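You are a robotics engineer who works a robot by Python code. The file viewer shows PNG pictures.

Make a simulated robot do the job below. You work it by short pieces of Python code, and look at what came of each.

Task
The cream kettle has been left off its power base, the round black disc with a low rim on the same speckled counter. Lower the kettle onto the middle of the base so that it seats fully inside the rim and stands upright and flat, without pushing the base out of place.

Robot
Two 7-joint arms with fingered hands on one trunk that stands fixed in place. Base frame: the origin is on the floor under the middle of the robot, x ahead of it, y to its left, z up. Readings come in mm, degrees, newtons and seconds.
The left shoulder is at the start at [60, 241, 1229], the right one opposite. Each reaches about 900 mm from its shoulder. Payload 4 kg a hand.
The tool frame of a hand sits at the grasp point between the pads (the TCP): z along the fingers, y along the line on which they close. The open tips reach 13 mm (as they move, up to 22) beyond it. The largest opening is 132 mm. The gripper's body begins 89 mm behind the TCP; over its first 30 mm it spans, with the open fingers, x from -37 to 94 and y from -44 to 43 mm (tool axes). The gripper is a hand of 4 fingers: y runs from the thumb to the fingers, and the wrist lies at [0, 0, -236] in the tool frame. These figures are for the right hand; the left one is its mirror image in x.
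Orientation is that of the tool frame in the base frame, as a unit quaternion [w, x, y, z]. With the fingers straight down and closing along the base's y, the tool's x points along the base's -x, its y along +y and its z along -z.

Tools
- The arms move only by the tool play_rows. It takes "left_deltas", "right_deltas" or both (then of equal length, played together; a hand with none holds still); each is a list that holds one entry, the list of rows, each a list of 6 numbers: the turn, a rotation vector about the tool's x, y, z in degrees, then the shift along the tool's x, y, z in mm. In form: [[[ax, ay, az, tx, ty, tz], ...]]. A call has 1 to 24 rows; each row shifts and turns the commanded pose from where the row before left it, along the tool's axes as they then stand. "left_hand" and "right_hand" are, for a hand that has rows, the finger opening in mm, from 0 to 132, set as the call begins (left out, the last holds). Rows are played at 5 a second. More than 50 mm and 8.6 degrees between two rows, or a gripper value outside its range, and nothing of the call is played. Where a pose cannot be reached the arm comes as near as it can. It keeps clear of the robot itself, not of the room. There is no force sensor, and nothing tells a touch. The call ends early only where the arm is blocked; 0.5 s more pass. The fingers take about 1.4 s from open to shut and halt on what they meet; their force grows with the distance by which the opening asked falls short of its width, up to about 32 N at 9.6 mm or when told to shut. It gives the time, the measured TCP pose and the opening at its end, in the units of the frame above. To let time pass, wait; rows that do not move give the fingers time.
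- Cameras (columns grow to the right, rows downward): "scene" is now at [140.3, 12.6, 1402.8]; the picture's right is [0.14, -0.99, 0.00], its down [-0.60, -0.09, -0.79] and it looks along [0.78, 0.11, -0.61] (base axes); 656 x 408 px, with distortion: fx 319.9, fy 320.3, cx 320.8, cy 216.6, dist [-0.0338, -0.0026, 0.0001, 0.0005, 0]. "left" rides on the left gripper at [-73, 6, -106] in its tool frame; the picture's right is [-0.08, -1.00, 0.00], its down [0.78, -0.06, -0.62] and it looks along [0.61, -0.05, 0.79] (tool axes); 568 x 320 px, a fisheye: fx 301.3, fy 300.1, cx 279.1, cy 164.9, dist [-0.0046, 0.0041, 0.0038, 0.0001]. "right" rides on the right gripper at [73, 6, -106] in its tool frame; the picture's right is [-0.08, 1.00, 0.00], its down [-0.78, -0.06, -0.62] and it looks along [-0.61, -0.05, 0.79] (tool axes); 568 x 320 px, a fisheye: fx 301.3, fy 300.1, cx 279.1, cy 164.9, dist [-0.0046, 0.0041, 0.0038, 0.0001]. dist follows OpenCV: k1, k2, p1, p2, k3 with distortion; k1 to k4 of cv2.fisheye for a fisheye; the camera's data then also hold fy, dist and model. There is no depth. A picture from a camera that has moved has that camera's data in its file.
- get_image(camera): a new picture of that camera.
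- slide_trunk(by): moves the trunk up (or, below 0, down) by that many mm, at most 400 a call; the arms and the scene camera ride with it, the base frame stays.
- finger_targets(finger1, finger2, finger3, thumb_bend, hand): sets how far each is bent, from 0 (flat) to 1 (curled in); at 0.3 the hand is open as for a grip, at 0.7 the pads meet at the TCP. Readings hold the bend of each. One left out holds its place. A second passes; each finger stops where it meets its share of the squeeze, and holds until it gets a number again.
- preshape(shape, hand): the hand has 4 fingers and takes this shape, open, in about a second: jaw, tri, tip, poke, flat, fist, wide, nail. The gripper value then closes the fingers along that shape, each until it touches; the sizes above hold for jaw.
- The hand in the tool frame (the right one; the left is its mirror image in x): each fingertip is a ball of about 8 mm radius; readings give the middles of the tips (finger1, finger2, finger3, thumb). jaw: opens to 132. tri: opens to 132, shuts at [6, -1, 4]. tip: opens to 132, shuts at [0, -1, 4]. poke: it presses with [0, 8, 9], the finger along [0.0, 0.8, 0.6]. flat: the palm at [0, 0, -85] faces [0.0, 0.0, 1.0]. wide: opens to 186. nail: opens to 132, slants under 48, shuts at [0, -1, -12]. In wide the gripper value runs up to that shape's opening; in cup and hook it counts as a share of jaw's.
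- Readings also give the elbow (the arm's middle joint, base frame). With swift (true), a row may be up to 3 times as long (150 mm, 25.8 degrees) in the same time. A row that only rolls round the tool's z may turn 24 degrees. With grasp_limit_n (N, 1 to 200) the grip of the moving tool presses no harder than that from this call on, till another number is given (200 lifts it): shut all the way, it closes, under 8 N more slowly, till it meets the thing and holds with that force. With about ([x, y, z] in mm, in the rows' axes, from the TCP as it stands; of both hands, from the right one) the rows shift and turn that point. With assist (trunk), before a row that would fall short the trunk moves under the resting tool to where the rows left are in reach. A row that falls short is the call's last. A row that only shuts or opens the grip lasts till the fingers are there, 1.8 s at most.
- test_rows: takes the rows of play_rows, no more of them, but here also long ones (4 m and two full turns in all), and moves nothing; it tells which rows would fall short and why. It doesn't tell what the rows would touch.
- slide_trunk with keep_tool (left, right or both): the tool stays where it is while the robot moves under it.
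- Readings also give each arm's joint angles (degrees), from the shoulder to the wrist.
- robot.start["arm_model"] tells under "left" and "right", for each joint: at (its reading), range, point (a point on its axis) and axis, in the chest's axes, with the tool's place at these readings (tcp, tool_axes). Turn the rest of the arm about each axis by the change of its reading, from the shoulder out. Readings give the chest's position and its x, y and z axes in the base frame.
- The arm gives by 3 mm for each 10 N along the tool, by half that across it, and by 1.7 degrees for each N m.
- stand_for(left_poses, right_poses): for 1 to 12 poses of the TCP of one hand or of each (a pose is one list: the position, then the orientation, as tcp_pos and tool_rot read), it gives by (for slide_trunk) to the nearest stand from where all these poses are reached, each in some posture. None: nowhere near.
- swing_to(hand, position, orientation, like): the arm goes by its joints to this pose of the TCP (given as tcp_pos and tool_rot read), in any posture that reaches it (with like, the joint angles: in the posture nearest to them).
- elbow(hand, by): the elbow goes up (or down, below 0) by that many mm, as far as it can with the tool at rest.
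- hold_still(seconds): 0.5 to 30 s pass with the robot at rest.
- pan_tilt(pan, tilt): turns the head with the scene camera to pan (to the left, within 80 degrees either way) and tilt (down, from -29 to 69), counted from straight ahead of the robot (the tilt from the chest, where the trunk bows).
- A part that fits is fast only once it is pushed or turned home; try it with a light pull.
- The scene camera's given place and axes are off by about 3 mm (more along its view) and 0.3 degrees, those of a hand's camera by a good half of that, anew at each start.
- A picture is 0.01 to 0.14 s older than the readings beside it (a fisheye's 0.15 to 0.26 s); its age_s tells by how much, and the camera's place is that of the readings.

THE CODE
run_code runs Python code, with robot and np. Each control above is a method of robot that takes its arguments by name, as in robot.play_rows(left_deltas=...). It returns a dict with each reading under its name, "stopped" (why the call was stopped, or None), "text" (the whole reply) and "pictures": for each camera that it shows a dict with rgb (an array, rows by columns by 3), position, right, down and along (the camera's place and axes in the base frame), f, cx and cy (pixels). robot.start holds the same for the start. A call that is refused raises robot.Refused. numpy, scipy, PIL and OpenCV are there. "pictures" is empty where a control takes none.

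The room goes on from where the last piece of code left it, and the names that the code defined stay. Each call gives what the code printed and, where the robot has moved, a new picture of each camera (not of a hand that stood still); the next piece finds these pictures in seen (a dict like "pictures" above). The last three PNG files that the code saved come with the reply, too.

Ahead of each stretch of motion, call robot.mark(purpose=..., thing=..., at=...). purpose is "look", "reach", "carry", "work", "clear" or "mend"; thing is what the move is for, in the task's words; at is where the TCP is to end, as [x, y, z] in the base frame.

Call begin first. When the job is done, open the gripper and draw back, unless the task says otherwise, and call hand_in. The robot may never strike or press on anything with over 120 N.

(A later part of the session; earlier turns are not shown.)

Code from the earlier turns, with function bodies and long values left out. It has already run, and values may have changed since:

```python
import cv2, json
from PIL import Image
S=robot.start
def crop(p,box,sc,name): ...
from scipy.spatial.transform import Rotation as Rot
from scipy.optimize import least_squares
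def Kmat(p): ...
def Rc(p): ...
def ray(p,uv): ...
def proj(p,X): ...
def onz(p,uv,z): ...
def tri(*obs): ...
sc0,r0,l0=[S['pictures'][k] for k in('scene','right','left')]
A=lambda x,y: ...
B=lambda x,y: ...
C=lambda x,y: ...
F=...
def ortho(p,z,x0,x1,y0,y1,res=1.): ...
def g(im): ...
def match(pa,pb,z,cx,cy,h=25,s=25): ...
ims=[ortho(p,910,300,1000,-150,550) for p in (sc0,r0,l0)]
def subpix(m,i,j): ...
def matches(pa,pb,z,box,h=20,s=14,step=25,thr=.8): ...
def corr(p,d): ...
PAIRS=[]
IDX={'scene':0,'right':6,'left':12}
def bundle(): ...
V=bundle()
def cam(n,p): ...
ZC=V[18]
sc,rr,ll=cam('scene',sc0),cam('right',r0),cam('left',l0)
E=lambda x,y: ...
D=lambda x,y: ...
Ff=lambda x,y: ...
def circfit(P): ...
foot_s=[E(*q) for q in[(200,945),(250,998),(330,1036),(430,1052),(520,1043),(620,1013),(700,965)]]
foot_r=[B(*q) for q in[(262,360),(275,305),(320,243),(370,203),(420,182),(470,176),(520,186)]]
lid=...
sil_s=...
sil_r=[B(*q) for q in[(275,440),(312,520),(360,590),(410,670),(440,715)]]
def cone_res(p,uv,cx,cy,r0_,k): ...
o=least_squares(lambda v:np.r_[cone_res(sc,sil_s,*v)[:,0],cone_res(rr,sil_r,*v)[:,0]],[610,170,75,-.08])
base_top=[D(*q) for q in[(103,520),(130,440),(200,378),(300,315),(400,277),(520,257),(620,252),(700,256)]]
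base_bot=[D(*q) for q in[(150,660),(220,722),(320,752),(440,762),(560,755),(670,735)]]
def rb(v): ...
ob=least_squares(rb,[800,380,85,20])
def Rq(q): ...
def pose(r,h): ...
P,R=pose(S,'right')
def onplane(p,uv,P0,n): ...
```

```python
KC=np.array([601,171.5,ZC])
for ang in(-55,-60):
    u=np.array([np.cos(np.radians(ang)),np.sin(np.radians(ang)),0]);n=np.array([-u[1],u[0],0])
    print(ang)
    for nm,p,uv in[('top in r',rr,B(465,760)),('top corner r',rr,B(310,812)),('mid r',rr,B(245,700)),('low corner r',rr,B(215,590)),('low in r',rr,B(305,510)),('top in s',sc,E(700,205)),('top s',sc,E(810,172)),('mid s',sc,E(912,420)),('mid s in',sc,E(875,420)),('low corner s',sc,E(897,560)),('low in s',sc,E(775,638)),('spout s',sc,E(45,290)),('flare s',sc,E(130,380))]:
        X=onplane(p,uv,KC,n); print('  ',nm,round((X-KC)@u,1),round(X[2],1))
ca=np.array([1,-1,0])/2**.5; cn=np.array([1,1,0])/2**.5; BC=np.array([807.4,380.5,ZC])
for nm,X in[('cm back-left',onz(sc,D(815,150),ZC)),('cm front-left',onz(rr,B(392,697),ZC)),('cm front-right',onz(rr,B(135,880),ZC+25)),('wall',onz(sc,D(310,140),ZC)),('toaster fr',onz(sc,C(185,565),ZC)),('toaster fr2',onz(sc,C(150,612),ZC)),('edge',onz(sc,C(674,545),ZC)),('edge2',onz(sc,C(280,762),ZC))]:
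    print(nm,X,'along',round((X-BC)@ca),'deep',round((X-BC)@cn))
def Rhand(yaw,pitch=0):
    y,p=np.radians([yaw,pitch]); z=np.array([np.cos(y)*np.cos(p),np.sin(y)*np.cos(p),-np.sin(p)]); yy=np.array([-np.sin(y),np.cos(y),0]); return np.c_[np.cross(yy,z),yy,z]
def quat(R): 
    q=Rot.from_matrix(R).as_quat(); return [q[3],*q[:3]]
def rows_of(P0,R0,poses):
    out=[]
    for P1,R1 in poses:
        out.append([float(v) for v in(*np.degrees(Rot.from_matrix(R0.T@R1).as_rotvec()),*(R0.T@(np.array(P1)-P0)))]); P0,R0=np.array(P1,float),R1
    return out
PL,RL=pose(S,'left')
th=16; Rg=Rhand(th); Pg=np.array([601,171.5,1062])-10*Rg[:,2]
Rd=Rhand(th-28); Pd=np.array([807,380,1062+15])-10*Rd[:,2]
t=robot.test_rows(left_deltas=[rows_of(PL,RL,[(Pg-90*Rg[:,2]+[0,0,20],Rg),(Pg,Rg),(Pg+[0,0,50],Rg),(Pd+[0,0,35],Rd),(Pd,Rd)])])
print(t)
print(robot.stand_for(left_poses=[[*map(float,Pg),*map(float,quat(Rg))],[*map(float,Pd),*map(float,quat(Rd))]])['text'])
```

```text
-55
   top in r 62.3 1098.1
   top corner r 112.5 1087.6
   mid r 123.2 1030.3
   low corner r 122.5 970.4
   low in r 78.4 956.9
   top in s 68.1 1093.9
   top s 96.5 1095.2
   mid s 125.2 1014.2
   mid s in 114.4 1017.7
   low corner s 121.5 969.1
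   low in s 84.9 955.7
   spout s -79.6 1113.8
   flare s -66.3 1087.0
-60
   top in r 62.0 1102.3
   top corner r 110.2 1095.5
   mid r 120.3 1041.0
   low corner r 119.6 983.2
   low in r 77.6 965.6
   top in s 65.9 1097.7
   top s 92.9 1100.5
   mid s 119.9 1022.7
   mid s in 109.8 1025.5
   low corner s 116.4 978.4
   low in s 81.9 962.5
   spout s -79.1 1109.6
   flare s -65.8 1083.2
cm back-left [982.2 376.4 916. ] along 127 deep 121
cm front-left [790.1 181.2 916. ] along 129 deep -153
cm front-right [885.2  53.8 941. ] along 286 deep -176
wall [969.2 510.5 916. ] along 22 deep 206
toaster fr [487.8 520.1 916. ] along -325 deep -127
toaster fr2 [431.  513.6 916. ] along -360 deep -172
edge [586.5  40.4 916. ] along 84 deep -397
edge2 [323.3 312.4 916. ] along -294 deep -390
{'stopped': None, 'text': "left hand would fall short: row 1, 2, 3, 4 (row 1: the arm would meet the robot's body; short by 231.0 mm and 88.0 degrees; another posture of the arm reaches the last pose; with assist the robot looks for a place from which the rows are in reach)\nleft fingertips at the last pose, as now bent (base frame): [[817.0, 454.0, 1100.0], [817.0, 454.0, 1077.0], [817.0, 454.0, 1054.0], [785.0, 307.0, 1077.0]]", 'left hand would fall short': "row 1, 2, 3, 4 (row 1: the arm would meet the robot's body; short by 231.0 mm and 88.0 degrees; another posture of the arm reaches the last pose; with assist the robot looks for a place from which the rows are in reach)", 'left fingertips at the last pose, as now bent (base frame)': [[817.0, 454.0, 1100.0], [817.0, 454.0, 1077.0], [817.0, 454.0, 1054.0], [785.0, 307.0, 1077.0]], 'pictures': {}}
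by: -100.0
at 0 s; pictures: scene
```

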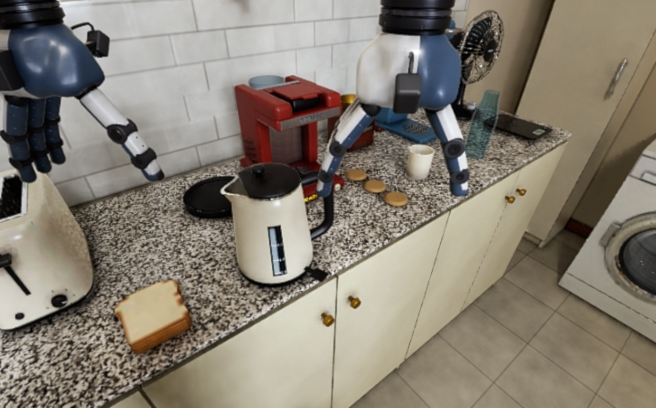

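```python
AM=S['arm_model']
def fk(q,h='left',chest=None):
    m=AM[h]; cp,cA=chest if chest else (np.array(S['chest position']),np.array(S['chest axes']).T)
    R=np.eye(3);t=np.zeros(3);pts=[]
    for i in range(7):
        p=np.array(m['point'][i]);a=np.array(m['axis'][i]);a=a/np.linalg.norm(a)
        pts.append(R@p+t)
        Ri=Rot.from_rotvec(a*np.radians(q[i]-m['at'][i])).as_matrix()
        t=t+R@(p-Ri@p);R=R@Ri
    T=R@np.array(m['tcp'])+t;RT=R@np.array(m['tool_axes']).T
    return cp+cA@T,cA@RT,np.array([cp+cA@p for p in pts])
q0=np.array(S['left_joint angles']);print(fk(q0))
lo,hi=np.array(AM['left']['range']).T
def ik(P,R,q,w=1e-3,chest=None,q3=None):
    def f(x):
        p,r,_=fk(x,chest=chest); e=[p-P,np.degrees(Rot.from_matrix(R.T@r).as_rotvec())*4,w*(x-q)]
        return np.concatenate(e)
    o=least_squares(f,np.clip(q,lo+.01,hi-.01),bounds=(lo,hi)); return o.x,np.abs(o.fun[:6]).max()
rng=np.random.default_rng(0)
for nm,P_,R_ in(('pre',Pg-90*Rg[:,2],Rg),('grasp',Pg,Rg),('dest',Pd,Rd)):
    sol=[]
    for k in range(30):
        q,e=ik(P_,R_,rng.uniform(lo,hi))
        if e<1: sol.append((fk(q)[2][3],q))
    print(nm)
    for el,q in sorted(sol,key=lambda s:s[0][2]): print('  ',el.round(),q.round())
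```

```text
(array([ 428. ,  323.1, 1221.1]), array([[-1.,  0.,  0.],
       [ 0.,  1.,  0.],
       [-0.,  0., -1.]]), array([[  59.3,  170.5, 1228.8],
       [  59.3,  241.5, 1228.8],
       [  81.9,  217.8, 1326.4],
       [ 161.7,  175.4, 1551.1],
       [ 256.6,  220.7, 1539.2],
       [ 427.8,  322.9, 1457.4],
       [ 427.7,  322.9, 1402.4]]))
pre
   [ 45. 206. 886.] [ -4.  -3. 147. 133. -65.  56. -49.]
   [ 91. 268. 887.] [  4.   8. 139. 133. -63.  69. -42.]
   [ 98. 276. 888.] [  5.   9. 138. 133. -63.  71. -41.]
   [217. 371. 951.] [ 30.  27. 115. 133. -53.  97. -25.]
   [262. 389. 992.] [ 42.  30. 103. 133. -48. 106. -17.]
   [266. 390. 997.] [ 43.  31. 102. 133. -47. 107. -16.]
   [ 303.  395. 1040.] [  55.   32.   90.  133.  140. -115.  172.]
   [ 303.  395. 1040.] [  55.   32.   90.  133.  140. -115.  172.]
   [ 303.  395. 1040.] [  55.   32.   90.  133.  140. -115.  172.]
   [ 303.  395. 1040.] [ 55.  32.  90. 133. -40. 115.  -8.]
   [ 304.  395. 1042.] [ 55.  32.  90. 133. -40. 115.  -8.]
   [ 304.  395. 1042.] [ 55.  32.  90. 133. -40. 115.  -8.]
   [ 304.  395. 1042.] [ 55.  32.  90. 133. -40. 115.  -8.]
   [ 304.  395. 1042.] [ 55.  32.  90. 133. -40. 115.  -8.]
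   [ 304.  395. 1042.] [ 55.  32.  90. 133. -40. 115.  -8.]
   [ 371.  164. 1354.] [ 119.  -11.   29.  133. -140. -115.  -97.]
   [ 371.  164. 1354.] [ 119.  -11.   29.  133. -140. -115.  -97.]
   [ 359.  139. 1363.] [ 121.  -15.   27.  133. -136. -111.  -93.]
   [ 336.   96. 1374.] [ 125.  -23.   24.  133. -131. -105.  -86.]
   [ 336.   96. 1374.] [125. -23.  24. 133.  49. 105.  94.]
grasp
   [ 335.  416. 1118.] [  71.   35.   82.  122.  156. -106. -172.]
   [ 335.  416. 1118.] [  71.   35.   82.  122.  156. -106. -172.]
   [ 337.  415. 1121.] [  72.   35.   81.  122.  157. -106. -171.]
   [ 344.  412. 1137.] [  76.   35.   76.  122.  160. -107. -168.]
   [ 356.  405. 1164.] [  82.   33.   70.  122.  164. -109. -162.]
   [ 356.  405. 1164.] [  82.   33.   70.  122.  164. -109. -162.]
   [ 356.  405. 1164.] [  82.   33.   70.  122.  164. -109. -162.]
   [ 366.  394. 1193.] [ 88.  31.  63. 122. -11. 110.  24.]
   [ 368.  392. 1197.] [ 89.  30.  62. 122. -10. 110.  25.]
   [ 383.  355. 1256.] [101.  23.  48. 122.   1. 111.  39.]
   [ 388.  291. 1318.] [ 112.   11.   35.  122. -164. -109. -123.]
   [ 363.  167. 1374.] [123. -11.  19. 122.  35.  97.  82.]
   [ 336.  102. 1379.] [ 126.  -23.   12.  122. -138.  -89.  -87.]
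   [ 336.  102. 1379.] [ 126.  -23.   12.  122. -138.  -89.  -87.]
   [ 336.  102. 1379.] [126. -23.  12. 122.  42.  89.  93.]
   [ 336.  102. 1379.] [126. -23.  12. 122.  42.  89.  93.]
dest
   [308. 266. 991.] [  44.    1. -147.   75.   50.   50. -153.]
   [315. 253. 998.] [  46.   -1. -143.   75.   47.   53. -155.]
   [ 318.  247. 1001.] [  47.   -2. -141.   75. -134.  -54.   23.]
   [ 320.  243. 1004.] [  48.   -3. -139.   75. -135.  -55.   22.]
   [ 342.  208. 1035.] [  55.  -10. -124.   75.   37.   62. -167.]
   [ 353.  196. 1055.] [  59.  -12. -117.   75.   33.   65. -172.]
   [ 253.  489. 1087.] [ 51.  50. 132.  75. 164.  -3. 170.]
   [ 253.  489. 1087.] [ 51.  50. 132.  75. 164.  -3. 170.]
   [ 254.  492. 1094.] [ 53.  51. 128.  75. -36.   4.  12.]
   [ 256.  496. 1104.] [ 56.  52. 123.  75. -52.   6.  31.]
   [ 385.  177. 1138.] [  77.  -16.  -88.   75. -164.  -72.  -10.]
   [ 267.  506. 1155.] [ 72.  55.  96.  75. -68.  15.  61.]
   [ 276.  506. 1184.] [  82.   55.   79.   75.  112.  -21. -112.]
   [ 279.  505. 1192.] [  85.   55.   75.   75.  113.  -23. -110.]
   [ 298.  490. 1237.] [  99.   50.   50.   75.  117.  -32. -100.]
   [ 306.  481. 1254.] [103.  47.  41.  75. 120. -36. -97.]
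   [ 324.  456. 1282.] [109.  41.  26.  75. -55.  43.  90.]
   [ 327.  451. 1286.] [110.  40.  24.  75. 126. -45. -88.]
   [ 335.  437. 1296.] [112.  36.  18.  75. 128. -48. -85.]
   [ 341.  426. 1302.] [113.  34.  13.  75. -50.  50.  97.]
   [ 342.  423. 1303.] [113.  33.  13.  75. -49.  50.  98.]
   [ 386.  315. 1312.] [111.  11. -19.  75. -30.  66. 120.]
   [ 383.  325. 1314.] [112.  13. -16.  75. -32.  65. 118.]
at 0 s; pictures: none, as the robot has not moved
```

```python
crop(sc0,(0,150,120,340),6,'g.png'); crop(l0,(0,0,170,200),6,'h.png')
def hand_pts(P,R,op=186):
    y=op/2+8
    L=[(x,yy,z) for x in(-23,23) for yy,z in((y,-10),(y-12,-30),(y-28,-57),(30,-90))]+[(0,-y,-10),(0,-y+12,-30),(0,-y+28,-57),(0,-30,-90),(-85,6,-100)]
    return P+np.array(L)@R.T
def kettle_d(X,c=KC):
    r=np.hypot(X[:,0]-c[0],X[:,1]-c[1]); dz=np.maximum(X[:,2]-1115,0); dr=np.maximum(r-(79.8-.093*(np.minimum(X[:,2],1112)-ZC)),0)
    d=np.hypot(dz,dr)
    u=np.array([np.cos(np.radians(-58)),np.sin(np.radians(-58)),0])
    ex=[c-u*72+[0,0,192],c-u*20+[0,0,212]]+[c+u*s+[0,0,182] for s in(70,90,110)]
    for e in ex: d=np.minimum(d,np.linalg.norm(X-e,axis=1)-11)
    return d
RH=hand_pts(*pose(S,'right'),132)
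for Pv,yaw,pit in(([515,200,1170],15,15),([510,215,1170],10,20)):
  Rv=Rhand(yaw,pit);Pv=np.array(Pv,float)
  for seed in([60,45,85,135,-20,80,0],[30,30,120,135,-50,80,-20],[90,40,55,135,0,90,30],[60,45,85,135,150,-80,170]):
    q1,e=ik(Pv,Rv,np.array(seed,float)); print(Pv,q1.round(),round(e,1),'elbow',fk(q1)[2][3].round())
    for s in np.linspace(0,1,7)[1:]:
        p,r,pts=fk(q0+(q1-q0)*s); H=hand_pts(p,r)
        print('     ',p.round(),'z',r[:,2].round(2).tolist(),'el',pts[3].round(),'wr',pts[5].round(),'kettle',kettle_d(H).min().round(),'rh',np.linalg.norm(H[:,None]-RH[None],axis=2).min().round())
```

```text
[ 515.  200. 1170.] [ 97.  43.  86. 144.  20. 115.  10.] 4.5 elbow [ 331.  452. 1248.]
      [ 492.  249. 1079.] z [0.12, -0.07, -0.99] el [ 232.  222. 1526.] wr [ 464.  266. 1313.] kettle 70.0 rh 160.0
      [510. 138. 995.] z [0.29, -0.25, -0.92] el [ 290.  268. 1483.] wr [ 442.  198. 1213.] kettle 0.0 rh 146.0
      [513.  41. 990.] z [0.49, -0.42, -0.76] el [ 331.  314. 1428.] wr [ 396.  139. 1170.] kettle 0.0 rh 109.0
      [ 524.    9. 1046.] z [0.73, -0.42, -0.54] el [ 352.  361. 1366.] wr [ 351.  107. 1173.] kettle 10.0 rh 55.0
      [ 538.   67. 1118.] z [0.92, -0.17, -0.35] el [ 352.  407. 1303.] wr [ 321.  107. 1201.] kettle 0.0 rh 37.0
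      [ 519.  198. 1170.] z [0.93, 0.26, -0.26] el [ 331.  452. 1248.] wr [ 300.  136. 1232.] kettle 67.0 rh 73.0
[ 515.  200. 1170.] [ 36.  12. 147. 144. -27. 110. -60.] 4.4 elbow [268. 300. 961.]
      [443. 185. 998.] z [-0.12, -0.01, -0.99] el [ 279.  186. 1488.] wr [ 470.  186. 1233.] kettle 19.0 rh 155.0
      [331. -32. 891.] z [-0.18, -0.37, -0.91] el [ 360.  197. 1390.] wr [ 374.   56. 1106.] kettle 165.0 rh 235.0
      [ 226. -228.  997.] z [-0.17, -0.85, -0.49] el [ 399.  213. 1276.] wr [ 265.  -26. 1114.] kettle 387.0 rh 258.0
      [ 286. -262. 1213.] z [0.24, -0.97, 0.1] el [ 396.  235. 1157.] wr [ 229.  -34. 1190.] kettle 390.0 rh 147.0
      [ 464.  -84. 1296.] z [0.85, -0.47, 0.23] el [ 352.  264. 1048.] wr [ 263.   28. 1243.] kettle 204.0 rh 10.0
      [ 519.  198. 1170.] z [0.93, 0.26, -0.26] el [268. 300. 961.] wr [ 300.  136. 1232.] kettle 67.0 rh 73.0
[ 515.  200. 1170.] [ 97.  43.  86. 144.  20. 115.  10.] 4.5 elbow [ 331.  452. 1248.]
      [ 492.  249. 1079.] z [0.12, -0.07, -0.99] el [ 232.  222. 1526.] wr [ 464.  266. 1313.] kettle 70.0 rh 160.0
      [510. 138. 995.] z [0.29, -0.25, -0.92] el [ 290.  268. 1483.] wr [ 442.  198. 1213.] kettle 0.0 rh 146.0
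      [513.  41. 990.] z [0.49, -0.42, -0.76] el [ 331.  314. 1428.] wr [ 396.  139. 1170.] kettle 0.0 rh 109.0
      [ 524.    9. 1046.] z [0.73, -0.42, -0.54] el [ 352.  361. 1366.] wr [ 351.  107. 1173.] kettle 10.0 rh 55.0
      [ 538.   67. 1118.] z [0.92, -0.17, -0.35] el [ 352.  407. 1303.] wr [ 321.  107. 1201.] kettle 0.0 rh 37.0
      [ 519.  198. 1170.] z [0.93, 0.26, -0.26] el [ 331.  452. 1248.] wr [ 300.  136. 1232.] kettle 67.0 rh 73.0
[ 515.  200. 1170.] [  43.   21.  140.  144.  160. -115.  132.] 4.4 elbow [289. 348. 995.]
      [ 346.   70. 1089.] z [-0.53, -0.55, -0.65] el [ 275.  196. 1494.] wr [ 471.  199. 1243.] kettle 81.0 rh 75.0
      [ 235.  -95. 1164.] z [-0.66, -0.73, 0.19] el [ 356.  216. 1403.] wr [ 391.   77. 1119.] kettle 300.0 rh 141.0
      [ 256. -125. 1314.] z [-0.16, -0.52, 0.84] el [ 398.  240. 1295.] wr [ 294.   -2. 1116.] kettle 362.0 rh 141.0
      [ 383.  -49. 1374.] z [0.54, -0.15, 0.83] el [ 400.  270. 1182.] wr [ 256.  -14. 1178.] kettle 320.0 rh 69.0
      [ 496.   74. 1304.] z [0.94, 0.14, 0.32] el [ 362.  306. 1078.] wr [ 275.   40. 1228.] kettle 207.0 rh 22.0
      [ 519.  198. 1170.] z [0.93, 0.26, -0.26] el [289. 348. 995.] wr [ 300.  136. 1232.] kettle 67.0 rh 73.0
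[ 510.  215. 1170.] [ 65.  42. 126. 144.  14. 115. -21.] 14.1 elbow [ 310.  451. 1118.]
      [ 472.  198. 1037.] z [0.0, -0.12, -0.99] el [ 259.  217. 1509.] wr [ 471.  227. 1271.] kettle 26.0 rh 153.0
      [439.  27. 950.] z [0.07, -0.42, -0.9] el [ 332.  259. 1438.] wr [ 422.  126. 1163.] kettle 38.0 rh 157.0
      [ 414. -108.  992.] z [0.25, -0.7, -0.66] el [ 375.  303. 1353.] wr [ 355.   59. 1149.] kettle 165.0 rh 109.0
      [ 454. -124. 1099.] z [0.57, -0.72, -0.38] el [ 385.  350. 1263.] wr [ 319.   47. 1189.] kettle 167.0 rh 45.0
      [ 522.    1. 1171.] z [0.89, -0.38, -0.27] el [ 361.  400. 1180.] wr [ 313.   90. 1234.] kettle 42.0 rh 27.0
      [ 524.  211. 1172.] z [0.91, 0.19, -0.37] el [ 310.  451. 1118.] wr [ 309.  165. 1259.] kettle 66.0 rh 84.0
[ 510.  215. 1170.] [ 65.  42. 126. 144.  14. 115. -21.] 14.1 elbow [ 310.  451. 1118.]
      [ 472.  198. 1037.] z [0.0, -0.12, -0.99] el [ 259.  217. 1509.] wr [ 471.  227. 1271.] kettle 26.0 rh 153.0
      [439.  27. 950.] z [0.07, -0.42, -0.9] el [ 332.  259. 1438.] wr [ 422.  126. 1163.] kettle 38.0 rh 157.0
      [ 414. -108.  992.] z [0.25, -0.7, -0.66] el [ 375.  303. 1353.] wr [ 355.   59. 1149.] kettle 165.0 rh 109.0
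      [ 454. -124. 1099.] z [0.57, -0.72, -0.38] el [ 385.  350. 1263.] wr [ 319.   47. 1189.] kettle 167.0 rh 45.0
      [ 522.    1. 1171.] z [0.89, -0.38, -0.27] el [ 361.  400. 1180.] wr [ 313.   90. 1234.] kettle 42.0 rh 27.0
      [ 524.  211. 1172.] z [0.91, 0.19, -0.37] el [ 310.  451. 1118.] wr [ 309.  165. 1259.] kettle 66.0 rh 84.0
[ 510.  215. 1170.] [ 65.  42. 126. 144.  14. 115. -21.] 14.1 elbow [ 310.  451. 1118.]
      [ 472.  198. 1037.] z [0.0, -0.12, -0.99] el [ 259.  217. 1509.] wr [ 471.  227. 1271.] kettle 26.0 rh 153.0
      [439.  27. 950.] z [0.07, -0.42, -0.9] el [ 332.  259. 1438.] wr [ 422.  126. 1163.] kettle 38.0 rh 157.0
      [ 414. -108.  992.] z [0.25, -0.7, -0.66] el [ 375.  303. 1353.] wr [ 355.   59. 1149.] kettle 165.0 rh 109.0
      [ 454. -124. 1099.] z [0.57, -0.72, -0.38] el [ 385.  350. 1263.] wr [ 319.   47. 1189.] kettle 167.0 rh 45.0
      [ 522.    1. 1171.] z [0.89, -0.38, -0.27] el [ 361.  400. 1180.] wr [ 313.   90. 1234.] kettle 42.0 rh 27.0
      [ 524.  211. 1172.] z [0.91, 0.19, -0.37] el [ 310.  451. 1118.] wr [ 309.  165. 1259.] kettle 66.0 rh 84.0
[ 510.  215. 1170.] [  41.   18.  147.  144.  164. -115.  125.] 15.7 elbow [284. 334. 985.]
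      [ 343.   61. 1088.] z [-0.54, -0.55, -0.64] el [ 276.  192. 1492.] wr [ 470.  190. 1239.] kettle 88.0 rh 79.0
      [ 226. -106. 1170.] z [-0.66, -0.71, 0.22] el [ 357.  209. 1399.] wr [ 383.   63. 1118.] kettle 315.0 rh 148.0
      [ 250. -131. 1329.] z [-0.14, -0.49, 0.86] el [ 398.  230. 1290.] wr [ 283.  -16. 1125.] kettle 378.0 rh 152.0
      [ 385.  -49. 1387.] z [0.58, -0.12, 0.81] el [ 399.  258. 1176.] wr [ 249.  -22. 1196.] kettle 332.0 rh 70.0
      [ 502.   78. 1309.] z [0.95, 0.15, 0.26] el [ 361.  293. 1070.] wr [ 276.   43. 1247.] kettle 211.0 rh 21.0
      [ 522.  204. 1167.] z [0.92, 0.23, -0.32] el [284. 334. 985.] wr [ 305.  150. 1244.] kettle 62.0 rh 80.0
at 0 s; pictures: g.png, h.png
```

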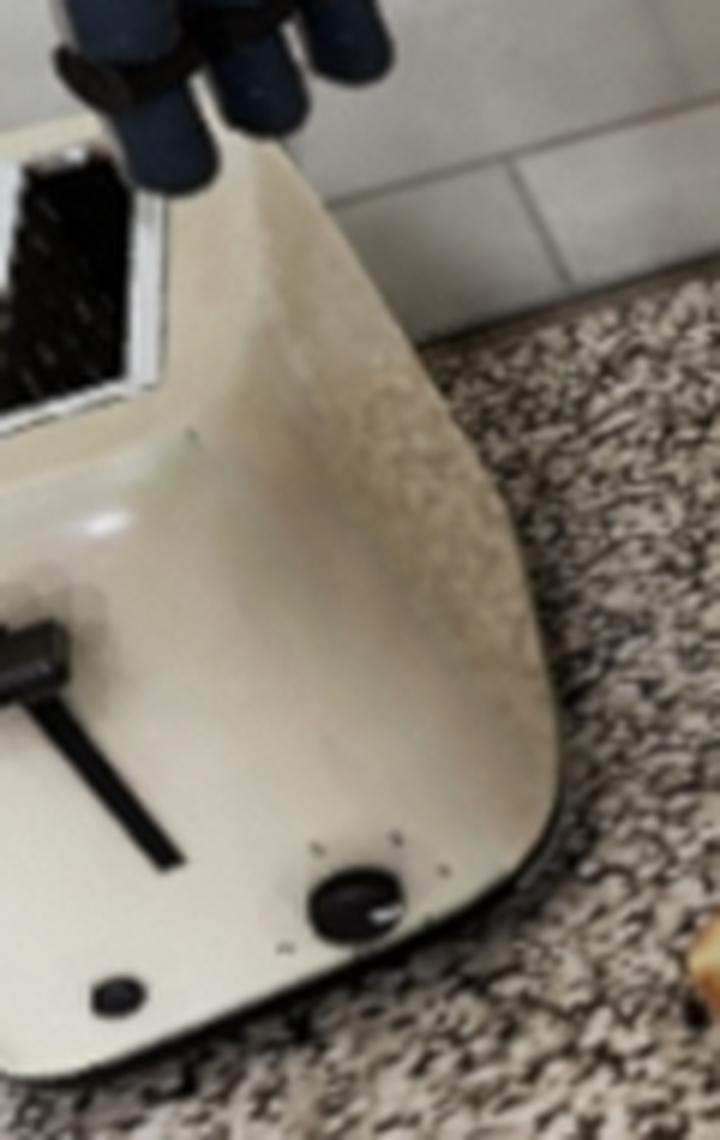

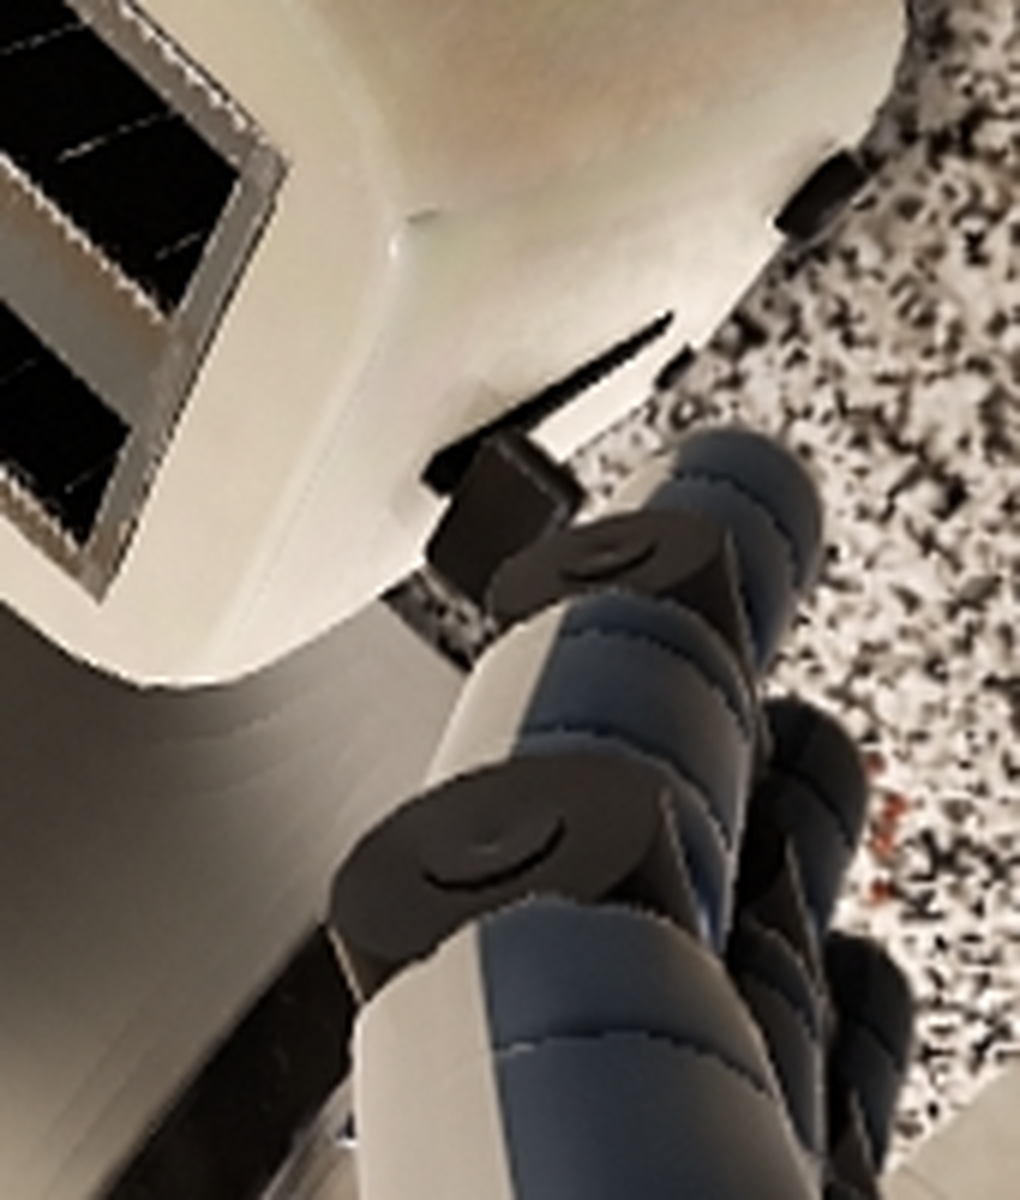

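```python
G=lambda x,y:(x/6-.5,150+y/6-.5); H_=lambda x,y:(x/6-.5,y/6-.5)
for nm,a,b in[('frame corner',G(162,387),H_(290,160)),('mark',G(192,437),H_(420,215)),('slot bottom',G(175,863),H_(670,318)),('dial',G(355,908),H_(835,205))]:
    X,e=tri((sc,a),(ll,b)); print(nm,X,e,'along',round((X-BC)@ca),'deep',round((X-BC)@cn))
def short(t): return t.get('left hand would fall short',t['text'].split('\n')[0])
for th in(3,10,18):
  for pit in(10,18,25):
    Rg=Rhand(th,pit);h=Rhand(th)[:,2];Pg=np.array([601,171.5,1057])-10*h
    Rd=Rhand(th-26,pit);Pd=np.array([807,380,1057+15])-10*Rhand(th-26)[:,2]
    poses=[(Pg-30*h+[0,15,130],Rhand(th,pit+10)),(Pg-28*h+[0,0,25],Rg),(Pg,Rg),(Pg+[0,0,50],Rg),(Pd+[0,0,35],Rd),(Pd,Rd),(Pd-60*Rhand(th-26)[:,2]+[0,0,30],Rd)]
    print(th,pit,short(robot.test_rows(left_deltas=[rows_of(PL,RL,poses)])))
```

```text
frame corner [ 462.5  528.6 1103.9] [0.0, 0.0] along -349 deep -139
mark [ 449.7  508.8 1099.2] [0.3, 0.4] along -344 deep -162
slot bottom [396.3 533.4 988.5] [0.6, 0.6] along -399 deep -183
dial [411.1 506.2 956.3] [0.6, 0.6] along -369 deep -191
3 10 row 1, 2, 3, 4, 5 (row 1: the arm would meet the robot's body; short by 183.0 mm and 66.0 degrees; another posture of the arm reaches the last pose; with assist the robot looks for a place from which the rows are in reach)
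3 18 row 1, 2, 3, 4, 5 (row 1: the arm would meet the robot's body; short by 182.0 mm and 58.0 degrees; another posture of the arm reaches the last pose; with assist the robot looks for a place from which the rows are in reach)
3 25 row 1, 2, 3, 4, 5 (row 1: the arm would meet the robot's body; short by 179.0 mm and 51.0 degrees; another posture of the arm reaches the last pose; with assist the robot looks for a place from which the rows are in reach)
10 10 row 1, 2, 3, 4, 5 (row 1: the arm would meet the robot's body; short by 188.0 mm and 67.0 degrees; another posture of the arm reaches the last pose; with assist the robot looks for a place from which the rows are in reach)
10 18 row 1, 2, 3, 4, 5 (row 1: the arm would meet the robot's body; short by 185.0 mm and 59.0 degrees; another posture of the arm reaches the last pose; with assist the robot looks for a place from which the rows are in reach)
10 25 row 1, 2, 3, 4, 5 (row 1: the arm would meet the robot's body; short by 184.0 mm and 52.0 degrees; another posture of the arm reaches the last pose; with assist the robot looks for a place from which the rows are in reach)
18 10 row 1, 2, 3, 4, 5 (row 1: the arm would meet the robot's body; short by 193.0 mm and 68.0 degrees; another posture of the arm reaches the last pose; with assist the robot looks for a place from which the rows are in reach)
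18 18 row 1, 2, 3, 4, 5 (row 1: the arm would meet the robot's body; short by 191.0 mm and 60.0 degrees; another posture of the arm reaches the last pose; with assist the robot looks for a place from which the rows are in reach)
18 25 row 1, 2, 3, 4, 5 (row 1: the arm would meet the robot's body; short by 189.0 mm and 53.0 degrees; another posture of the arm reaches the last pose; with assist the robot looks for a place from which the rows are in reach)
at 0 s; pictures: scene
```

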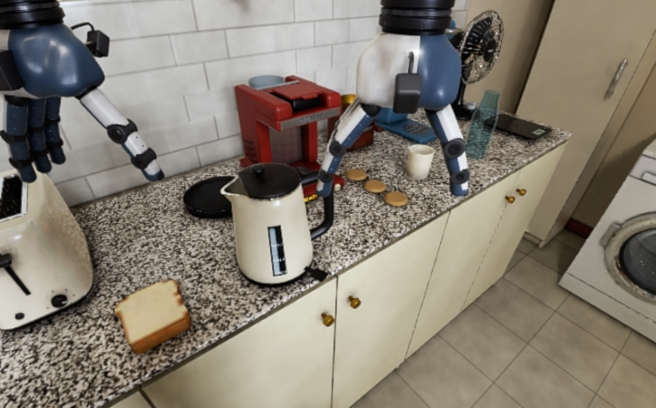

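```python
for nm,poses in[('fwd',[(PL+[100,0,0],RL)]),('right',[(PL+[0,-100,0],RL)]),('down',[(PL+[0,0,-80],RL)]),('pitch',[(PL,Rhand(0,50))]),
 ('fwd+pitch',[(PL+[200,0,30],Rhand(0,40))]),('fwd+pitch2',[(PL+[250,0,30],Rhand(0,20))]),('fwd+pitch3',[(PL+[200,-30,30],Rhand(-30,30))]),('yaw-',[(PL,Rhand(-30,90))]),('yaw+',[(PL,Rhand(30,90))]),
 ('fwd+pitch4',[(PL+[170,-60,0],Rhand(-20,35))]),('fwd+pitch5',[(PL+[130,-60,0],Rhand(-30,45))])]:
    print(nm,short(robot.test_rows(left_deltas=[rows_of(PL,RL,poses)])))
# elbow circle at the start pose
q=q0.copy()
for k in range(12):
    qq=q.copy();qq[2]+=14;qq[1]+=6
    q,e=ik(fk(q0)[0],RL,qq,w=1e-2); print(q.round(),round(e,1),fk(q)[2][3].round())
```

```text
fwd every row is in reach
right row 1 (row 1: the arm would meet the robot's body; short by 78.0 mm and 0.0 degrees; another posture of the arm reaches the last pose; with assist the robot looks for a place from which the rows are in reach)
down every row is in reach
pitch row 1 (row 1: the arm would meet the robot's body; short by 0.0 mm and 37.0 degrees; another posture of the arm reaches the last pose; with assist the robot looks for a place from which the rows are in reach)
fwd+pitch every row is in reach
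fwd+pitch2 every row is in reach
fwd+pitch3 every row is in reach
yaw- every row is in reach
yaw+ every row is in reach
fwd+pitch4 row 1 (row 1: the arm would meet the robot's body; short by 126.0 mm and 40.0 degrees; another posture of the arm reaches the last pose; with assist the robot looks for a place from which the rows are in reach)
fwd+pitch5 every row is in reach
[170. -12. -24. 107.  17. -67.  61.] 0.0 [ 158.  184. 1554.]
[170. -12. -24. 107.  17. -67.  61.] 0.0 [ 158.  184. 1554.]
[170. -12. -24. 107.  17. -67.  61.] 0.0 [ 158.  184. 1554.]
[170. -12. -24. 107.  17. -67.  61.] 0.0 [ 158.  184. 1554.]
[170. -12. -24. 107.  17. -67.  61.] 0.0 [ 158.  184. 1554.]
[170. -12. -24. 107.  17. -67.  61.] 0.0 [ 158.  184. 1554.]
[170. -12. -24. 107.  17. -67.  61.] 0.0 [ 158.  184. 1554.]
[170. -12. -24. 107.  17. -67.  61.] 0.0 [ 158.  184. 1554.]
[170. -12. -24. 107.  17. -67.  61.] 0.0 [ 158.  184. 1554.]
[170. -12. -24. 107.  17. -67.  61.] 0.0 [ 158.  184. 1554.]
[170. -12. -24. 107.  17. -67.  61.] 0.0 [ 158.  184. 1554.]
[170. -12. -24. 107.  17. -67.  61.] 0.0 [ 158.  184. 1554.]
at 0 s; pictures: scene
```

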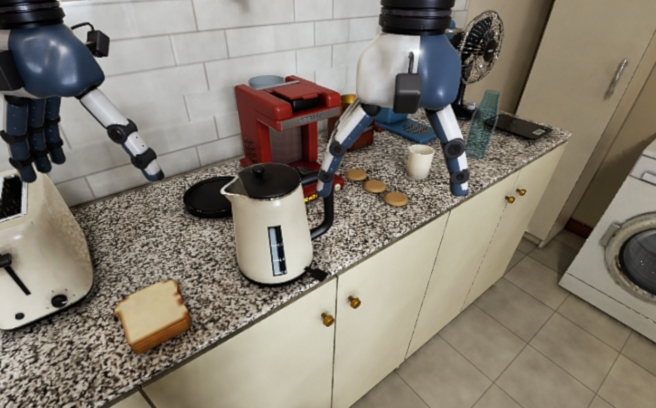

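```python
th,pit=10,18
Rg=Rhand(th,pit);h=Rhand(th)[:,2];Pg=np.array([601,171.5,1057])-10*h
Rd=Rhand(th-26,pit);Pd=np.array([807,380,1057+15])-10*Rhand(th-26)[:,2]
for via in [([560,290,1200],-15,50),([590,290,1200],-10,40),([600,260,1190],-15,35),([560,270,1180],-25,45),([620,320,1200],0,30),([540,300,1170],-10,55),([520,260,1150],-25,55)]:
    poses=[(np.array(via[0],float),Rhand(*via[1:])),(Pg-30*h+[0,15,110],Rhand(th-10,pit+10)),(Pg-28*h+[0,0,25],Rg),(Pg,Rg),(Pg+[0,0,50],Rg),(Pd+[0,0,35],Rd),(Pd,Rd),(Pd-60*Rhand(th-26)[:,2]+[0,0,30],Rd)]
    print(via,short(robot.test_rows(left_deltas=[rows_of(PL,RL,poses)])))
```

```text
([560, 290, 1200], -15, 50) row 2, 3, 4, 5, 6 (row 2: the arm would meet the robot's body; short by 57.0 mm and 13.0 degrees; another posture of the arm reaches the last pose; with assist the robot looks for a place from which the rows are in reach)
([590, 290, 1200], -10, 40) row 2, 3, 4, 5, 6 (row 2: the arm would meet the robot's body; short by 60.0 mm and 8.0 degrees; another posture of the arm reaches the last pose; with assist the robot looks for a place from which the rows are in reach)
([600, 260, 1190], -15, 35) row 2, 3, 4, 5, 6 (row 2: the arm would meet the robot's body; short by 46.0 mm and 8.0 degrees; another posture of the arm reaches the last pose; with assist the robot looks for a place from which the rows are in reach)
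([560, 270, 1180], -25, 45) row 2, 3, 4, 5, 6 (row 2: the arm would meet the robot's body; short by 32.0 mm and 11.0 degrees; another posture of the arm reaches the last pose; with assist the robot looks for a place from which the rows are in reach)
([620, 320, 1200], 0, 30) row 2, 3, 4, 5, 6 (row 2: the arm would meet the robot's body; short by 127.0 mm and 2.0 degrees; another posture of the arm reaches the last pose; with assist the robot looks for a place from which the rows are in reach)
([540, 300, 1170], -10, 55) row 2, 3, 4, 5, 6 (row 2: the arm would meet the robot's body; short by 65.0 mm and 15.0 degrees; another posture of the arm reaches the last pose; with assist the robot looks for a place from which the rows are in reach)
([520, 260, 1150], -25, 55) row 2, 3, 4, 5, 6 (row 2: the arm would meet the robot's body; short by 40.0 mm and 16.0 degrees; another posture of the arm reaches the last pose; with assist the robot looks for a place from which the rows are in reach)
at 0 s; pictures: scene
```

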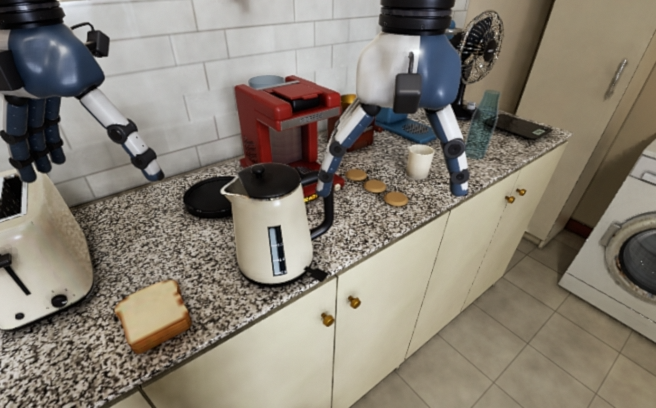

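```python
def arm_angle(pts):
    s,e,w=pts[1],pts[3],pts[5]; n=(w-s)/np.linalg.norm(w-s); up=np.array([0,0,1.])-n[2]*n; up/=np.linalg.norm(up); lf=np.cross(up,n)
    return np.degrees(np.arctan2((e-s)@lf,(e-s)@up))
def ika(P,R,psi,q):
    def f(x):
        p,r,pts=fk(x); return np.r_[p-P,np.degrees(Rot.from_matrix(R.T@r).as_rotvec())*4,(arm_angle(pts)-psi)*.5]
    o=least_squares(f,np.clip(q,lo+.01,hi-.01),bounds=(lo,hi)); return o.x,np.abs(o.fun).max()
print('psi0',arm_angle(fk(q0)[2]))
def sweep(qa,qb,op=186,verbose=False):
    Pa,Pb=fk(qa)[0],fk(qb)[0];km=rm=1e9;dev=0;zmin=1e9
    for s in np.linspace(0,1,21):
        p,r,pts=fk(qa+(qb-qa)*s);H=hand_pts(p,r,op)
        km=min(km,kettle_d(H).min());rm=min(rm,np.linalg.norm(H[:,None]-RH[None],axis=2).min());zmin=min(zmin,H[:,2].min())
        t=np.clip((p-Pa)@(Pb-Pa)/np.sum((Pb-Pa)**2),0,1);dev=max(dev,np.linalg.norm(p-Pa-t*(Pb-Pa)))
        if verbose and round(s*20)%4==0: print('    ',p.round(),r[:,2].round(2).tolist(),pts[3].round())
    return dict(kettle=round(km),rh=round(rm),dev=round(dev),zmin=round(zmin))
for via in [([590,290,1220],-10,40),([590,250,1220],-10,35),([580,220,1220],-5,35),([600,300,1230],-10,30)]:
  for psi in(10,30,50,70):
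    for seed in([140,15,10,120,0,60,90],[140,15,10,120,150,-60,-90],[140,15,10,120,-150,-60,-90],[140,15,10,120,80,-50,0],[140,15,10,120,-60,-50,150]):
        q1,e=ika(np.array(via[0],float),Rhand(*via[1:]),psi,np.array(seed,float))
        if e<1: print(via,psi,q1.round(),fk(q1)[2][3].round(),sweep(q0,q1))
```

```text
psi0 -20.529890835544542
([590, 290, 1220], -10, 40) 50 [168.  44.  18. 119. -92. -28. 145.] [ 149.  472. 1469.] {'kettle': 47, 'rh': 163, 'dev': 101, 'zmin': 1133}
([590, 290, 1220], -10, 40) 50 [168.  44.  17. 119.  88.  28. -35.] [ 149.  472. 1469.] {'kettle': 91, 'rh': 119, 'dev': 45, 'zmin': 1183}
([590, 290, 1220], -10, 40) 50 [168.  44.  17. 119.  88.  28. -35.] [ 149.  472. 1469.] {'kettle': 91, 'rh': 119, 'dev': 45, 'zmin': 1183}
([590, 290, 1220], -10, 40) 50 [168.  44.  18. 119. -92. -28. 145.] [ 149.  472. 1469.] {'kettle': 47, 'rh': 163, 'dev': 101, 'zmin': 1133}
([590, 290, 1220], -10, 40) 70 [156.  58.  38. 119.  81.  46. -38.] [ 167.  524. 1394.] {'kettle': 91, 'rh': 95, 'dev': 90, 'zmin': 1155}
([590, 290, 1220], -10, 40) 70 [156.  58.  38. 119.  81.  46. -38.] [ 167.  524. 1394.] {'kettle': 91, 'rh': 95, 'dev': 90, 'zmin': 1155}
([590, 290, 1220], -10, 40) 70 [156.  58.  38. 119.  81.  46. -38.] [ 167.  524. 1394.] {'kettle': 91, 'rh': 95, 'dev': 90, 'zmin': 1155}
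([590, 290, 1220], -10, 40) 70 [156.  58.  38. 119. -99. -46. 142.] [ 167.  524. 1394.] {'kettle': 40, 'rh': 160, 'dev': 113, 'zmin': 1103}
([590, 250, 1220], -10, 35) 30 [170.  28.  10. 124.  56.  15.   8.] [ 153.  399. 1521.] {'kettle': 95, 'rh': 114, 'dev': 36, 'zmin': 1170}
([590, 250, 1220], -10, 35) 30 [ 170.   28.   10.  124. -125.  -15. -172.] [ 153.  398. 1521.] {'kettle': 96, 'rh': 130, 'dev': 133, 'zmin': 1125}
([590, 250, 1220], -10, 35) 50 [165.  43.  23. 124.  67.  30. -13.] [ 164.  467. 1467.] {'kettle': 93, 'rh': 100, 'dev': 48, 'zmin': 1159}
([590, 250, 1220], -10, 35) 50 [165.  43.  23. 124.  67.  30. -13.] [ 164.  467. 1467.] {'kettle': 93, 'rh': 100, 'dev': 48, 'zmin': 1159}
([590, 250, 1220], -10, 35) 50 [ 165.   43.   23.  124. -113.  -30.  167.] [ 165.  467. 1467.] {'kettle': 27, 'rh': 130, 'dev': 116, 'zmin': 1110}
([590, 250, 1220], -10, 35) 70 [150.  57.  45. 124.  68.  47. -24.] [ 187.  519. 1389.] {'kettle': 43, 'rh': 75, 'dev': 97, 'zmin': 1126}
([590, 250, 1220], -10, 35) 70 [150.  57.  45. 124.  68.  47. -24.] [ 187.  519. 1389.] {'kettle': 43, 'rh': 75, 'dev': 97, 'zmin': 1126}
([590, 250, 1220], -10, 35) 70 [ 150.   57.   45.  124. -112.  -47.  156.] [ 187.  519. 1389.] {'kettle': 24, 'rh': 130, 'dev': 132, 'zmin': 1075}
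([580, 220, 1220], -5, 35) 30 [169.  25.  17. 127.  59.  25.  14.] [ 161.  380. 1527.] {'kettle': 89, 'rh': 96, 'dev': 41, 'zmin': 1165}
([580, 220, 1220], -5, 35) 30 [ 169.   25.   17.  127. -121.  -25. -166.] [ 161.  380. 1527.] {'kettle': 97, 'rh': 106, 'dev': 113, 'zmin': 1118}
([580, 220, 1220], -5, 35) 30 [169.  25.  17. 127.  59.  25.  14.] [ 161.  380. 1527.] {'kettle': 89, 'rh': 96, 'dev': 41, 'zmin': 1165}
([580, 220, 1220], -5, 35) 50 [160.  41.  32. 127.  64.  41.  -2.] [ 184.  454. 1469.] {'kettle': 72, 'rh': 85, 'dev': 58, 'zmin': 1145}
([580, 220, 1220], -5, 35) 50 [160.  41.  32. 127.  64.  41.  -2.] [ 184.  454. 1469.] {'kettle': 72, 'rh': 85, 'dev': 58, 'zmin': 1145}
([580, 220, 1220], -5, 35) 70 [143.  54.  55. 127.  63.  58. -12.] [ 215.  503. 1390.] {'kettle': 5, 'rh': 61, 'dev': 115, 'zmin': 1105}
([580, 220, 1220], -5, 35) 70 [143.  54.  55. 127.  63.  58. -12.] [ 215.  503. 1390.] {'kettle': 5, 'rh': 61, 'dev': 115, 'zmin': 1105}
([580, 220, 1220], -5, 35) 70 [ 143.   54.   55.  127. -117.  -58.  168.] [ 216.  503. 1390.] {'kettle': 28, 'rh': 103, 'dev': 142, 'zmin': 1058}
([600, 300, 1230], -10, 30) 50 [170.  46.  13. 122.  57.  22.  -9.] [ 140.  483. 1461.] {'kettle': 95, 'rh': 132, 'dev': 52, 'zmin': 1169}
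([600, 300, 1230], -10, 30) 50 [ 170.   46.   13.  122. -123.  -22.  171.] [ 140.  483. 1461.] {'kettle': 58, 'rh': 172, 'dev': 135, 'zmin': 1126}
([600, 300, 1230], -10, 30) 70 [160.  61.  32. 122.  64.  38. -26.] [ 153.  534. 1385.] {'kettle': 88, 'rh': 102, 'dev': 93, 'zmin': 1147}
([600, 300, 1230], -10, 30) 70 [ 160.   61.   32.  122. -116.  -38.  154.] [ 153.  534. 1385.] {'kettle': 28, 'rh': 172, 'dev': 126, 'zmin': 1094}
at 0 s; pictures: none, as the robot has not moved
```

```python
for q in[(45,290),(80,315),(130,322),(200,335),(270,352),(400,365),(75,250),(130,200),(180,160)]:
    X=onz(sc,E(*q),1111)-KC;print(q,round(np.hypot(*X[:2]),1),round(np.degrees(np.arctan2(X[1],X[0]))))
def body_r(az,z):
    da=np.abs((az-122+180)%360-180); return 79.8-.093*(z-ZC)+18*np.clip((z-1083)/28,0,1)*np.clip(1-da/40,0,1)**1.3
az,zz=np.meshgrid(np.arange(-180,180,1.),np.arange(980,1112,1.)); rr_=body_r(az,zz)
SURF=np.c_[(KC[0]+rr_*np.cos(np.radians(az))).ravel(),(KC[1]+rr_*np.sin(np.radians(az))).ravel(),zz.ravel()]
from scipy.spatial import cKDTree
KT=cKDTree(SURF)
def finger(x,sg,da):
    J=np.array([(30,-91),(58.4,-49.5),(70.5,-17),(74,5)]) if sg>0 else np.array([(30,-91),(57.6,-49),(70.7,-17),(75.6,4.3)])
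    a=np.radians(da);Rm=np.array([[np.cos(a),np.sin(a)],[-np.sin(a),np.cos(a)]]);J=(J-J[0])@Rm.T+J[0]
    pts=[];rad=[];ids=[]
    for i,r_ in enumerate((10,9,8.2)):
        for s in np.linspace(0,1,12): p=J[i]*(1-s)+J[i+1]*s;pts.append((x,sg*p[0],p[1]));rad.append(r_);ids.append(i+s)
    return np.array(pts),np.array(rad),np.array(ids)
for th,pit,back,zt in[(10,0,10,1058),(10,15,10,1055),(10,15,6,1055),(10,15,14,1055),(10,22,10,1055),(0,15,10,1058),(18,15,10,1055)]:
    R_=Rhand(th,pit);P_=np.array([KC[0],KC[1],zt])-back*Rhand(th)[:,2];s=''
    for x,sg in((-23,1),(0,1),(23,1),(0,-1)):
        for da in np.arange(20,-10,-.2):
            p,r_,ids=finger(x,sg,da);d,ix=KT.query(P_+p@R_.T);k=(d-r_).argmin()
            if d[k]<r_[k]:break
        c=SURF[ix[k]]-KC;s+=f' | link {ids[k]:.2f} behind {abs((np.degrees(np.arctan2(c[1],c[0]))-th+180)%360-180)-90:.0f} z {c[2]+ZC:.0f} tipy {p[-1,1]:.0f}'
    print(th,pit,back,s)
th,pit=10,15
Rg=Rhand(th,pit);h=Rhand(th)[:,2];Pg=np.array([601,171.5,1055])-10*h
Rd=Rhand(th-26,pit);Pd=np.array([807,380,1055+15])-10*Rhand(th-26)[:,2]
Pv,Rv=np.array([580,235,1210.]),Rhand(-8,32)
for psi in(45,):
    q,e=ika(Pv,Rv,psi,np.array([165,43,23,124,67,30,-13.]));qv=q;print(q.round(),e,sweep(q0,q,verbose=True))
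    for P_,R_ in[(Pg-35*h+[0,15,90],Rhand(th-6,pit+6)),(Pg-30*h+[0,0,20],Rg),(Pg,Rg),(Pg+[0,0,50],Rg),((Pg+Pd)/2+[0,0,42],Rhand(th-13,pit)),(Pd+[0,0,35],Rd),(Pd,Rd)]:
        q,e=ika(P_,R_,psi,q);pts=fk(q)[2];print(P_.round(),q.round(),round(e,1),pts[3].round(),pts[5].round())
```

```text
(45, 290) 79.2 122
(80, 315) 75.2 131
(130, 322) 68.0 138
(200, 335) 60.8 151
(270, 352) 58.6 167
(400, 365) 59.4 -167
(75, 250) 71.9 111
(130, 200) 63.0 94
(180, 160) 59.7 76
10 0 10  | link 2.73 behind 8 z 1080 tipy 73 | link 2.73 behind 9 z 1057 tipy 75 | link 2.64 behind 11 z 1034 tipy 77 | link 2.00 behind 21 z 1057 tipy -75
10 15 10  | link 1.64 behind 25 z 1089 tipy 76 | link 2.73 behind 9 z 1055 tipy 75 | link 3.00 behind 9 z 1031 tipy 76 | link 2.55 behind 12 z 1056 tipy -76
10 15 6  | link 1.55 behind 25 z 1090 tipy 79 | link 2.55 behind 9 z 1056 tipy 76 | link 2.82 behind 9 z 1032 tipy 77 | link 1.82 behind 22 z 1060 tipy -77
10 15 14  | link 1.82 behind 23 z 1087 tipy 74 | link 3.00 behind 7 z 1053 tipy 74 | link 3.00 behind 12 z 1031 tipy 75 | link 2.82 behind 10 z 1054 tipy -75
10 22 10  | link 1.45 behind 27 z 1094 tipy 82 | link 2.73 behind 9 z 1055 tipy 75 | link 3.00 behind 11 z 1031 tipy 76 | link 1.91 behind 22 z 1062 tipy -76
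0 15 10  | link 1.36 behind 32 z 1095 tipy 80 | link 2.82 behind 7 z 1057 tipy 75 | link 3.00 behind 9 z 1034 tipy 76 | link 2.45 behind 13 z 1059 tipy -75
18 15 10  | link 1.73 behind 23 z 1087 tipy 75 | link 2.73 behind 9 z 1055 tipy 75 | link 3.00 behind 9 z 1031 tipy 76 | link 2.55 behind 12 z 1056 tipy -76
     [ 428.  323. 1221.] [0.0, 0.0, -1.0] [ 162.  175. 1551.]
     [ 490.  288. 1176.] [0.23, -0.15, -0.96] [ 170.  233. 1555.]
     [ 538.  249. 1161.] [0.45, -0.27, -0.85] [ 175.  291. 1549.]
     [ 570.  223. 1168.] [0.63, -0.3, -0.72] [ 177.  347. 1535.]
     [ 585.  218. 1188.] [0.76, -0.24, -0.6] [ 175.  401. 1512.]
     [ 580.  235. 1210.] [0.84, -0.12, -0.53] [ 169.  450. 1481.]
[165.  39.  22. 129.  51.  32.   8.] 5.684341886080801e-13 {'kettle': 73, 'rh': 100, 'dev': 53, 'zmin': 1143}
[ 557.  179. 1145.] [140.  30.  38. 139.  30.  75.  41.] 0.0 [ 283.  397. 1440.] [ 337.  163. 1230.]
[ 562.  165. 1075.] [122.  20.  39. 134.  22.  94.  51.] 0.0 [ 358.  339. 1371.] [ 337.  125. 1136.]
[ 591.  170. 1055.] [119.  20.  38. 128.  19.  90.  50.] 0.0 [ 364.  343. 1353.] [ 366.  130. 1116.]
[ 591.  170. 1105.] [126.  22.  40. 130.  24.  87.  47.] 0.0 [ 342.  354. 1391.] [ 366.  130. 1166.]
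[ 694.  276. 1104.] [130.  40.  26. 113.  -3.  49.  45.] 0.0 [ 290.  452. 1374.] [ 466.  288. 1166.]
[ 797.  383. 1105.] [119.  44.  29.  75. -74.  18. 106.] 0.0 [ 300.  470. 1320.] [ 578.  446. 1166.]
[ 797.  383. 1070.] [114.  44.  31.  73. -73.  20. 103.] 0.0 [ 308.  470. 1297.] [ 578.  446. 1131.]
at 0 s; pictures: none, as the robot has not moved
```

```python
Pv,Rv=np.array([578,232,1195.]),Rhand(-6,32)
qv,e=ika(Pv,Rv,42,qv);sw=sweep(q0,qv,verbose=True);print(qv.round(),e,sw)
assert e<.5 and sw['kettle']>50 and sw['rh']>60
robot.mark(purpose='reach',thing='cream kettle',at=[589,169,1053])
r=robot.preshape(shape='wide',hand='left')
print(r['left_fingertips'],r['left_grip_width'])
r=robot.swing_to(hand='left',position=Pv.tolist(),orientation=[float(v) for v in quat(Rv)],like=qv.tolist())
print(r['text'])
```

```text
[ 428.  323. 1221.] [0.0, 0.0, -1.0] [ 162.  175. 1551.]
     [ 487.  292. 1172.] [0.22, -0.13, -0.97] [ 172.  230. 1554.]
     [ 534.  254. 1150.] [0.43, -0.23, -0.87] [ 179.  285. 1549.]
     [ 565.  227. 1153.] [0.61, -0.26, -0.75] [ 183.  339. 1535.]
     [ 580.  218. 1171.] [0.75, -0.21, -0.62] [ 183.  390. 1514.]
     [ 578.  232. 1195.] [0.84, -0.09, -0.53] [ 179.  437. 1486.]
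[163.  37.  21. 131.  46.  35.  16.] 2.0548895918182097e-11 {'kettle': 58, 'rh': 106, 'dev': 52, 'zmin': 1133}
[[-22.2, 100.2, -11.5], [-0.1, 100.1, -11.0], [22.9, 100.3, -10.6], [-0.5, -101.4, -15.1]] 184.2
time_s: 3.5
left_tcp_pos: [578.1, 231.7, 1195.5]
left_tool_rot: [0.484, 0.046, 0.874, -0.026]
left_grip_width: 183.9
left_shape: wide
left_bend: [0.04, 0.04, 0.04, 0.0]
left_fingertips: [[-22.2, 100.2, -11.5], [-0.1, 100.1, -11.0], [22.9, 100.3, -10.6], [-0.2, -103.3, -16.1]]
left_joint angles: [163.4, 36.9, 21.0, 130.7, 45.9, 34.6, 16.0]
left_elbow: [182.9, 436.8, 1484.0]
right_tcp_pos: [460.7, -23.8, 1212.9]
right_tool_rot: [0.0, -0.001, 1.0, 0.001]
right_grip_width: 132.0
right_shape: jaw
right_bend: [0.3, 0.3, 0.3, 0.3]
right_fingertips: [[22.4, 73.9, 4.7], [-0.5, 73.7, 5.3], [-23.3, 73.2, 5.1], [0.5, -74.6, 3.7]]
right_joint angles: [155.7, 2.5, 42.2, 91.2, -20.4, -71.1, -44.7]
right_elbow: [234.0, -236.0, 1524.9]
trunk travel left (down, up): [-241.0, 110.0]
chest position: [40.3, -1.0, 1230.0]
chest axes: [[0.9992, 0.0, -0.0405], [0.0, 1.0, 0.0001], [0.0405, -0.0001, 0.9992]]
head pan, tilt: [8.3, 37.5]
at 4 s; pictures: scene, left
```

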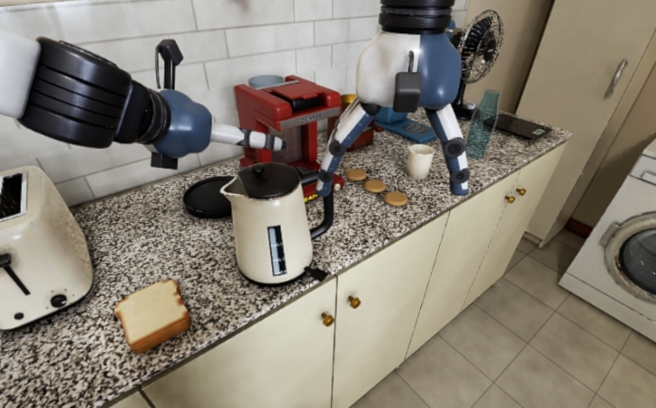

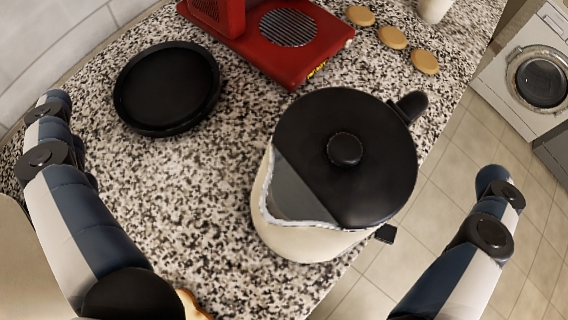

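```python
l1,sc1=seen['left'],seen['scene']
print(sc1['position'],sc1['along'].round(4).tolist())
for na,pa in(('scene',sc0),('right',r0)):
    m=matches(pa,l1,914,(380,1050,-150,650),thr=.75); print(na,len(m))
    if len(m): PAIRS.append((na,pa,'left',l1,np.array([a for a,b in m]),np.array([b for a,b in m])))
V=bundle();ZC=V[18]
sc,rr,ll1=cam('scene',sc0),cam('right',r0),cam('left',l1)
def gam(p,gm=.55):
    q=dict(p);q['rgb']=(255*(p['rgb']/255.)**gm).astype(np.uint8);return q
crop(gam(l1),(100,30,240,150),8,'i.png');crop(gam(l1,.75),(240,75,440,275),5,'j.png')
```

```text
[ 140.6   12.4 1402. ] [0.7847, 0.1146, -0.6092]
scene 96
right 66
[2.83, 2.88, 1.46, 0.2, 0.22, -0.0, 1.02, 1.23, 2.22, -0.03, -0.14, -0.17, 0.05, 1.44, -2.11, 0.12, 0.08, -0.09, 915.28] sd z 2.7926748586373047 rms 0.19720619433556563
at 4 s; pictures: i.png, j.png
```

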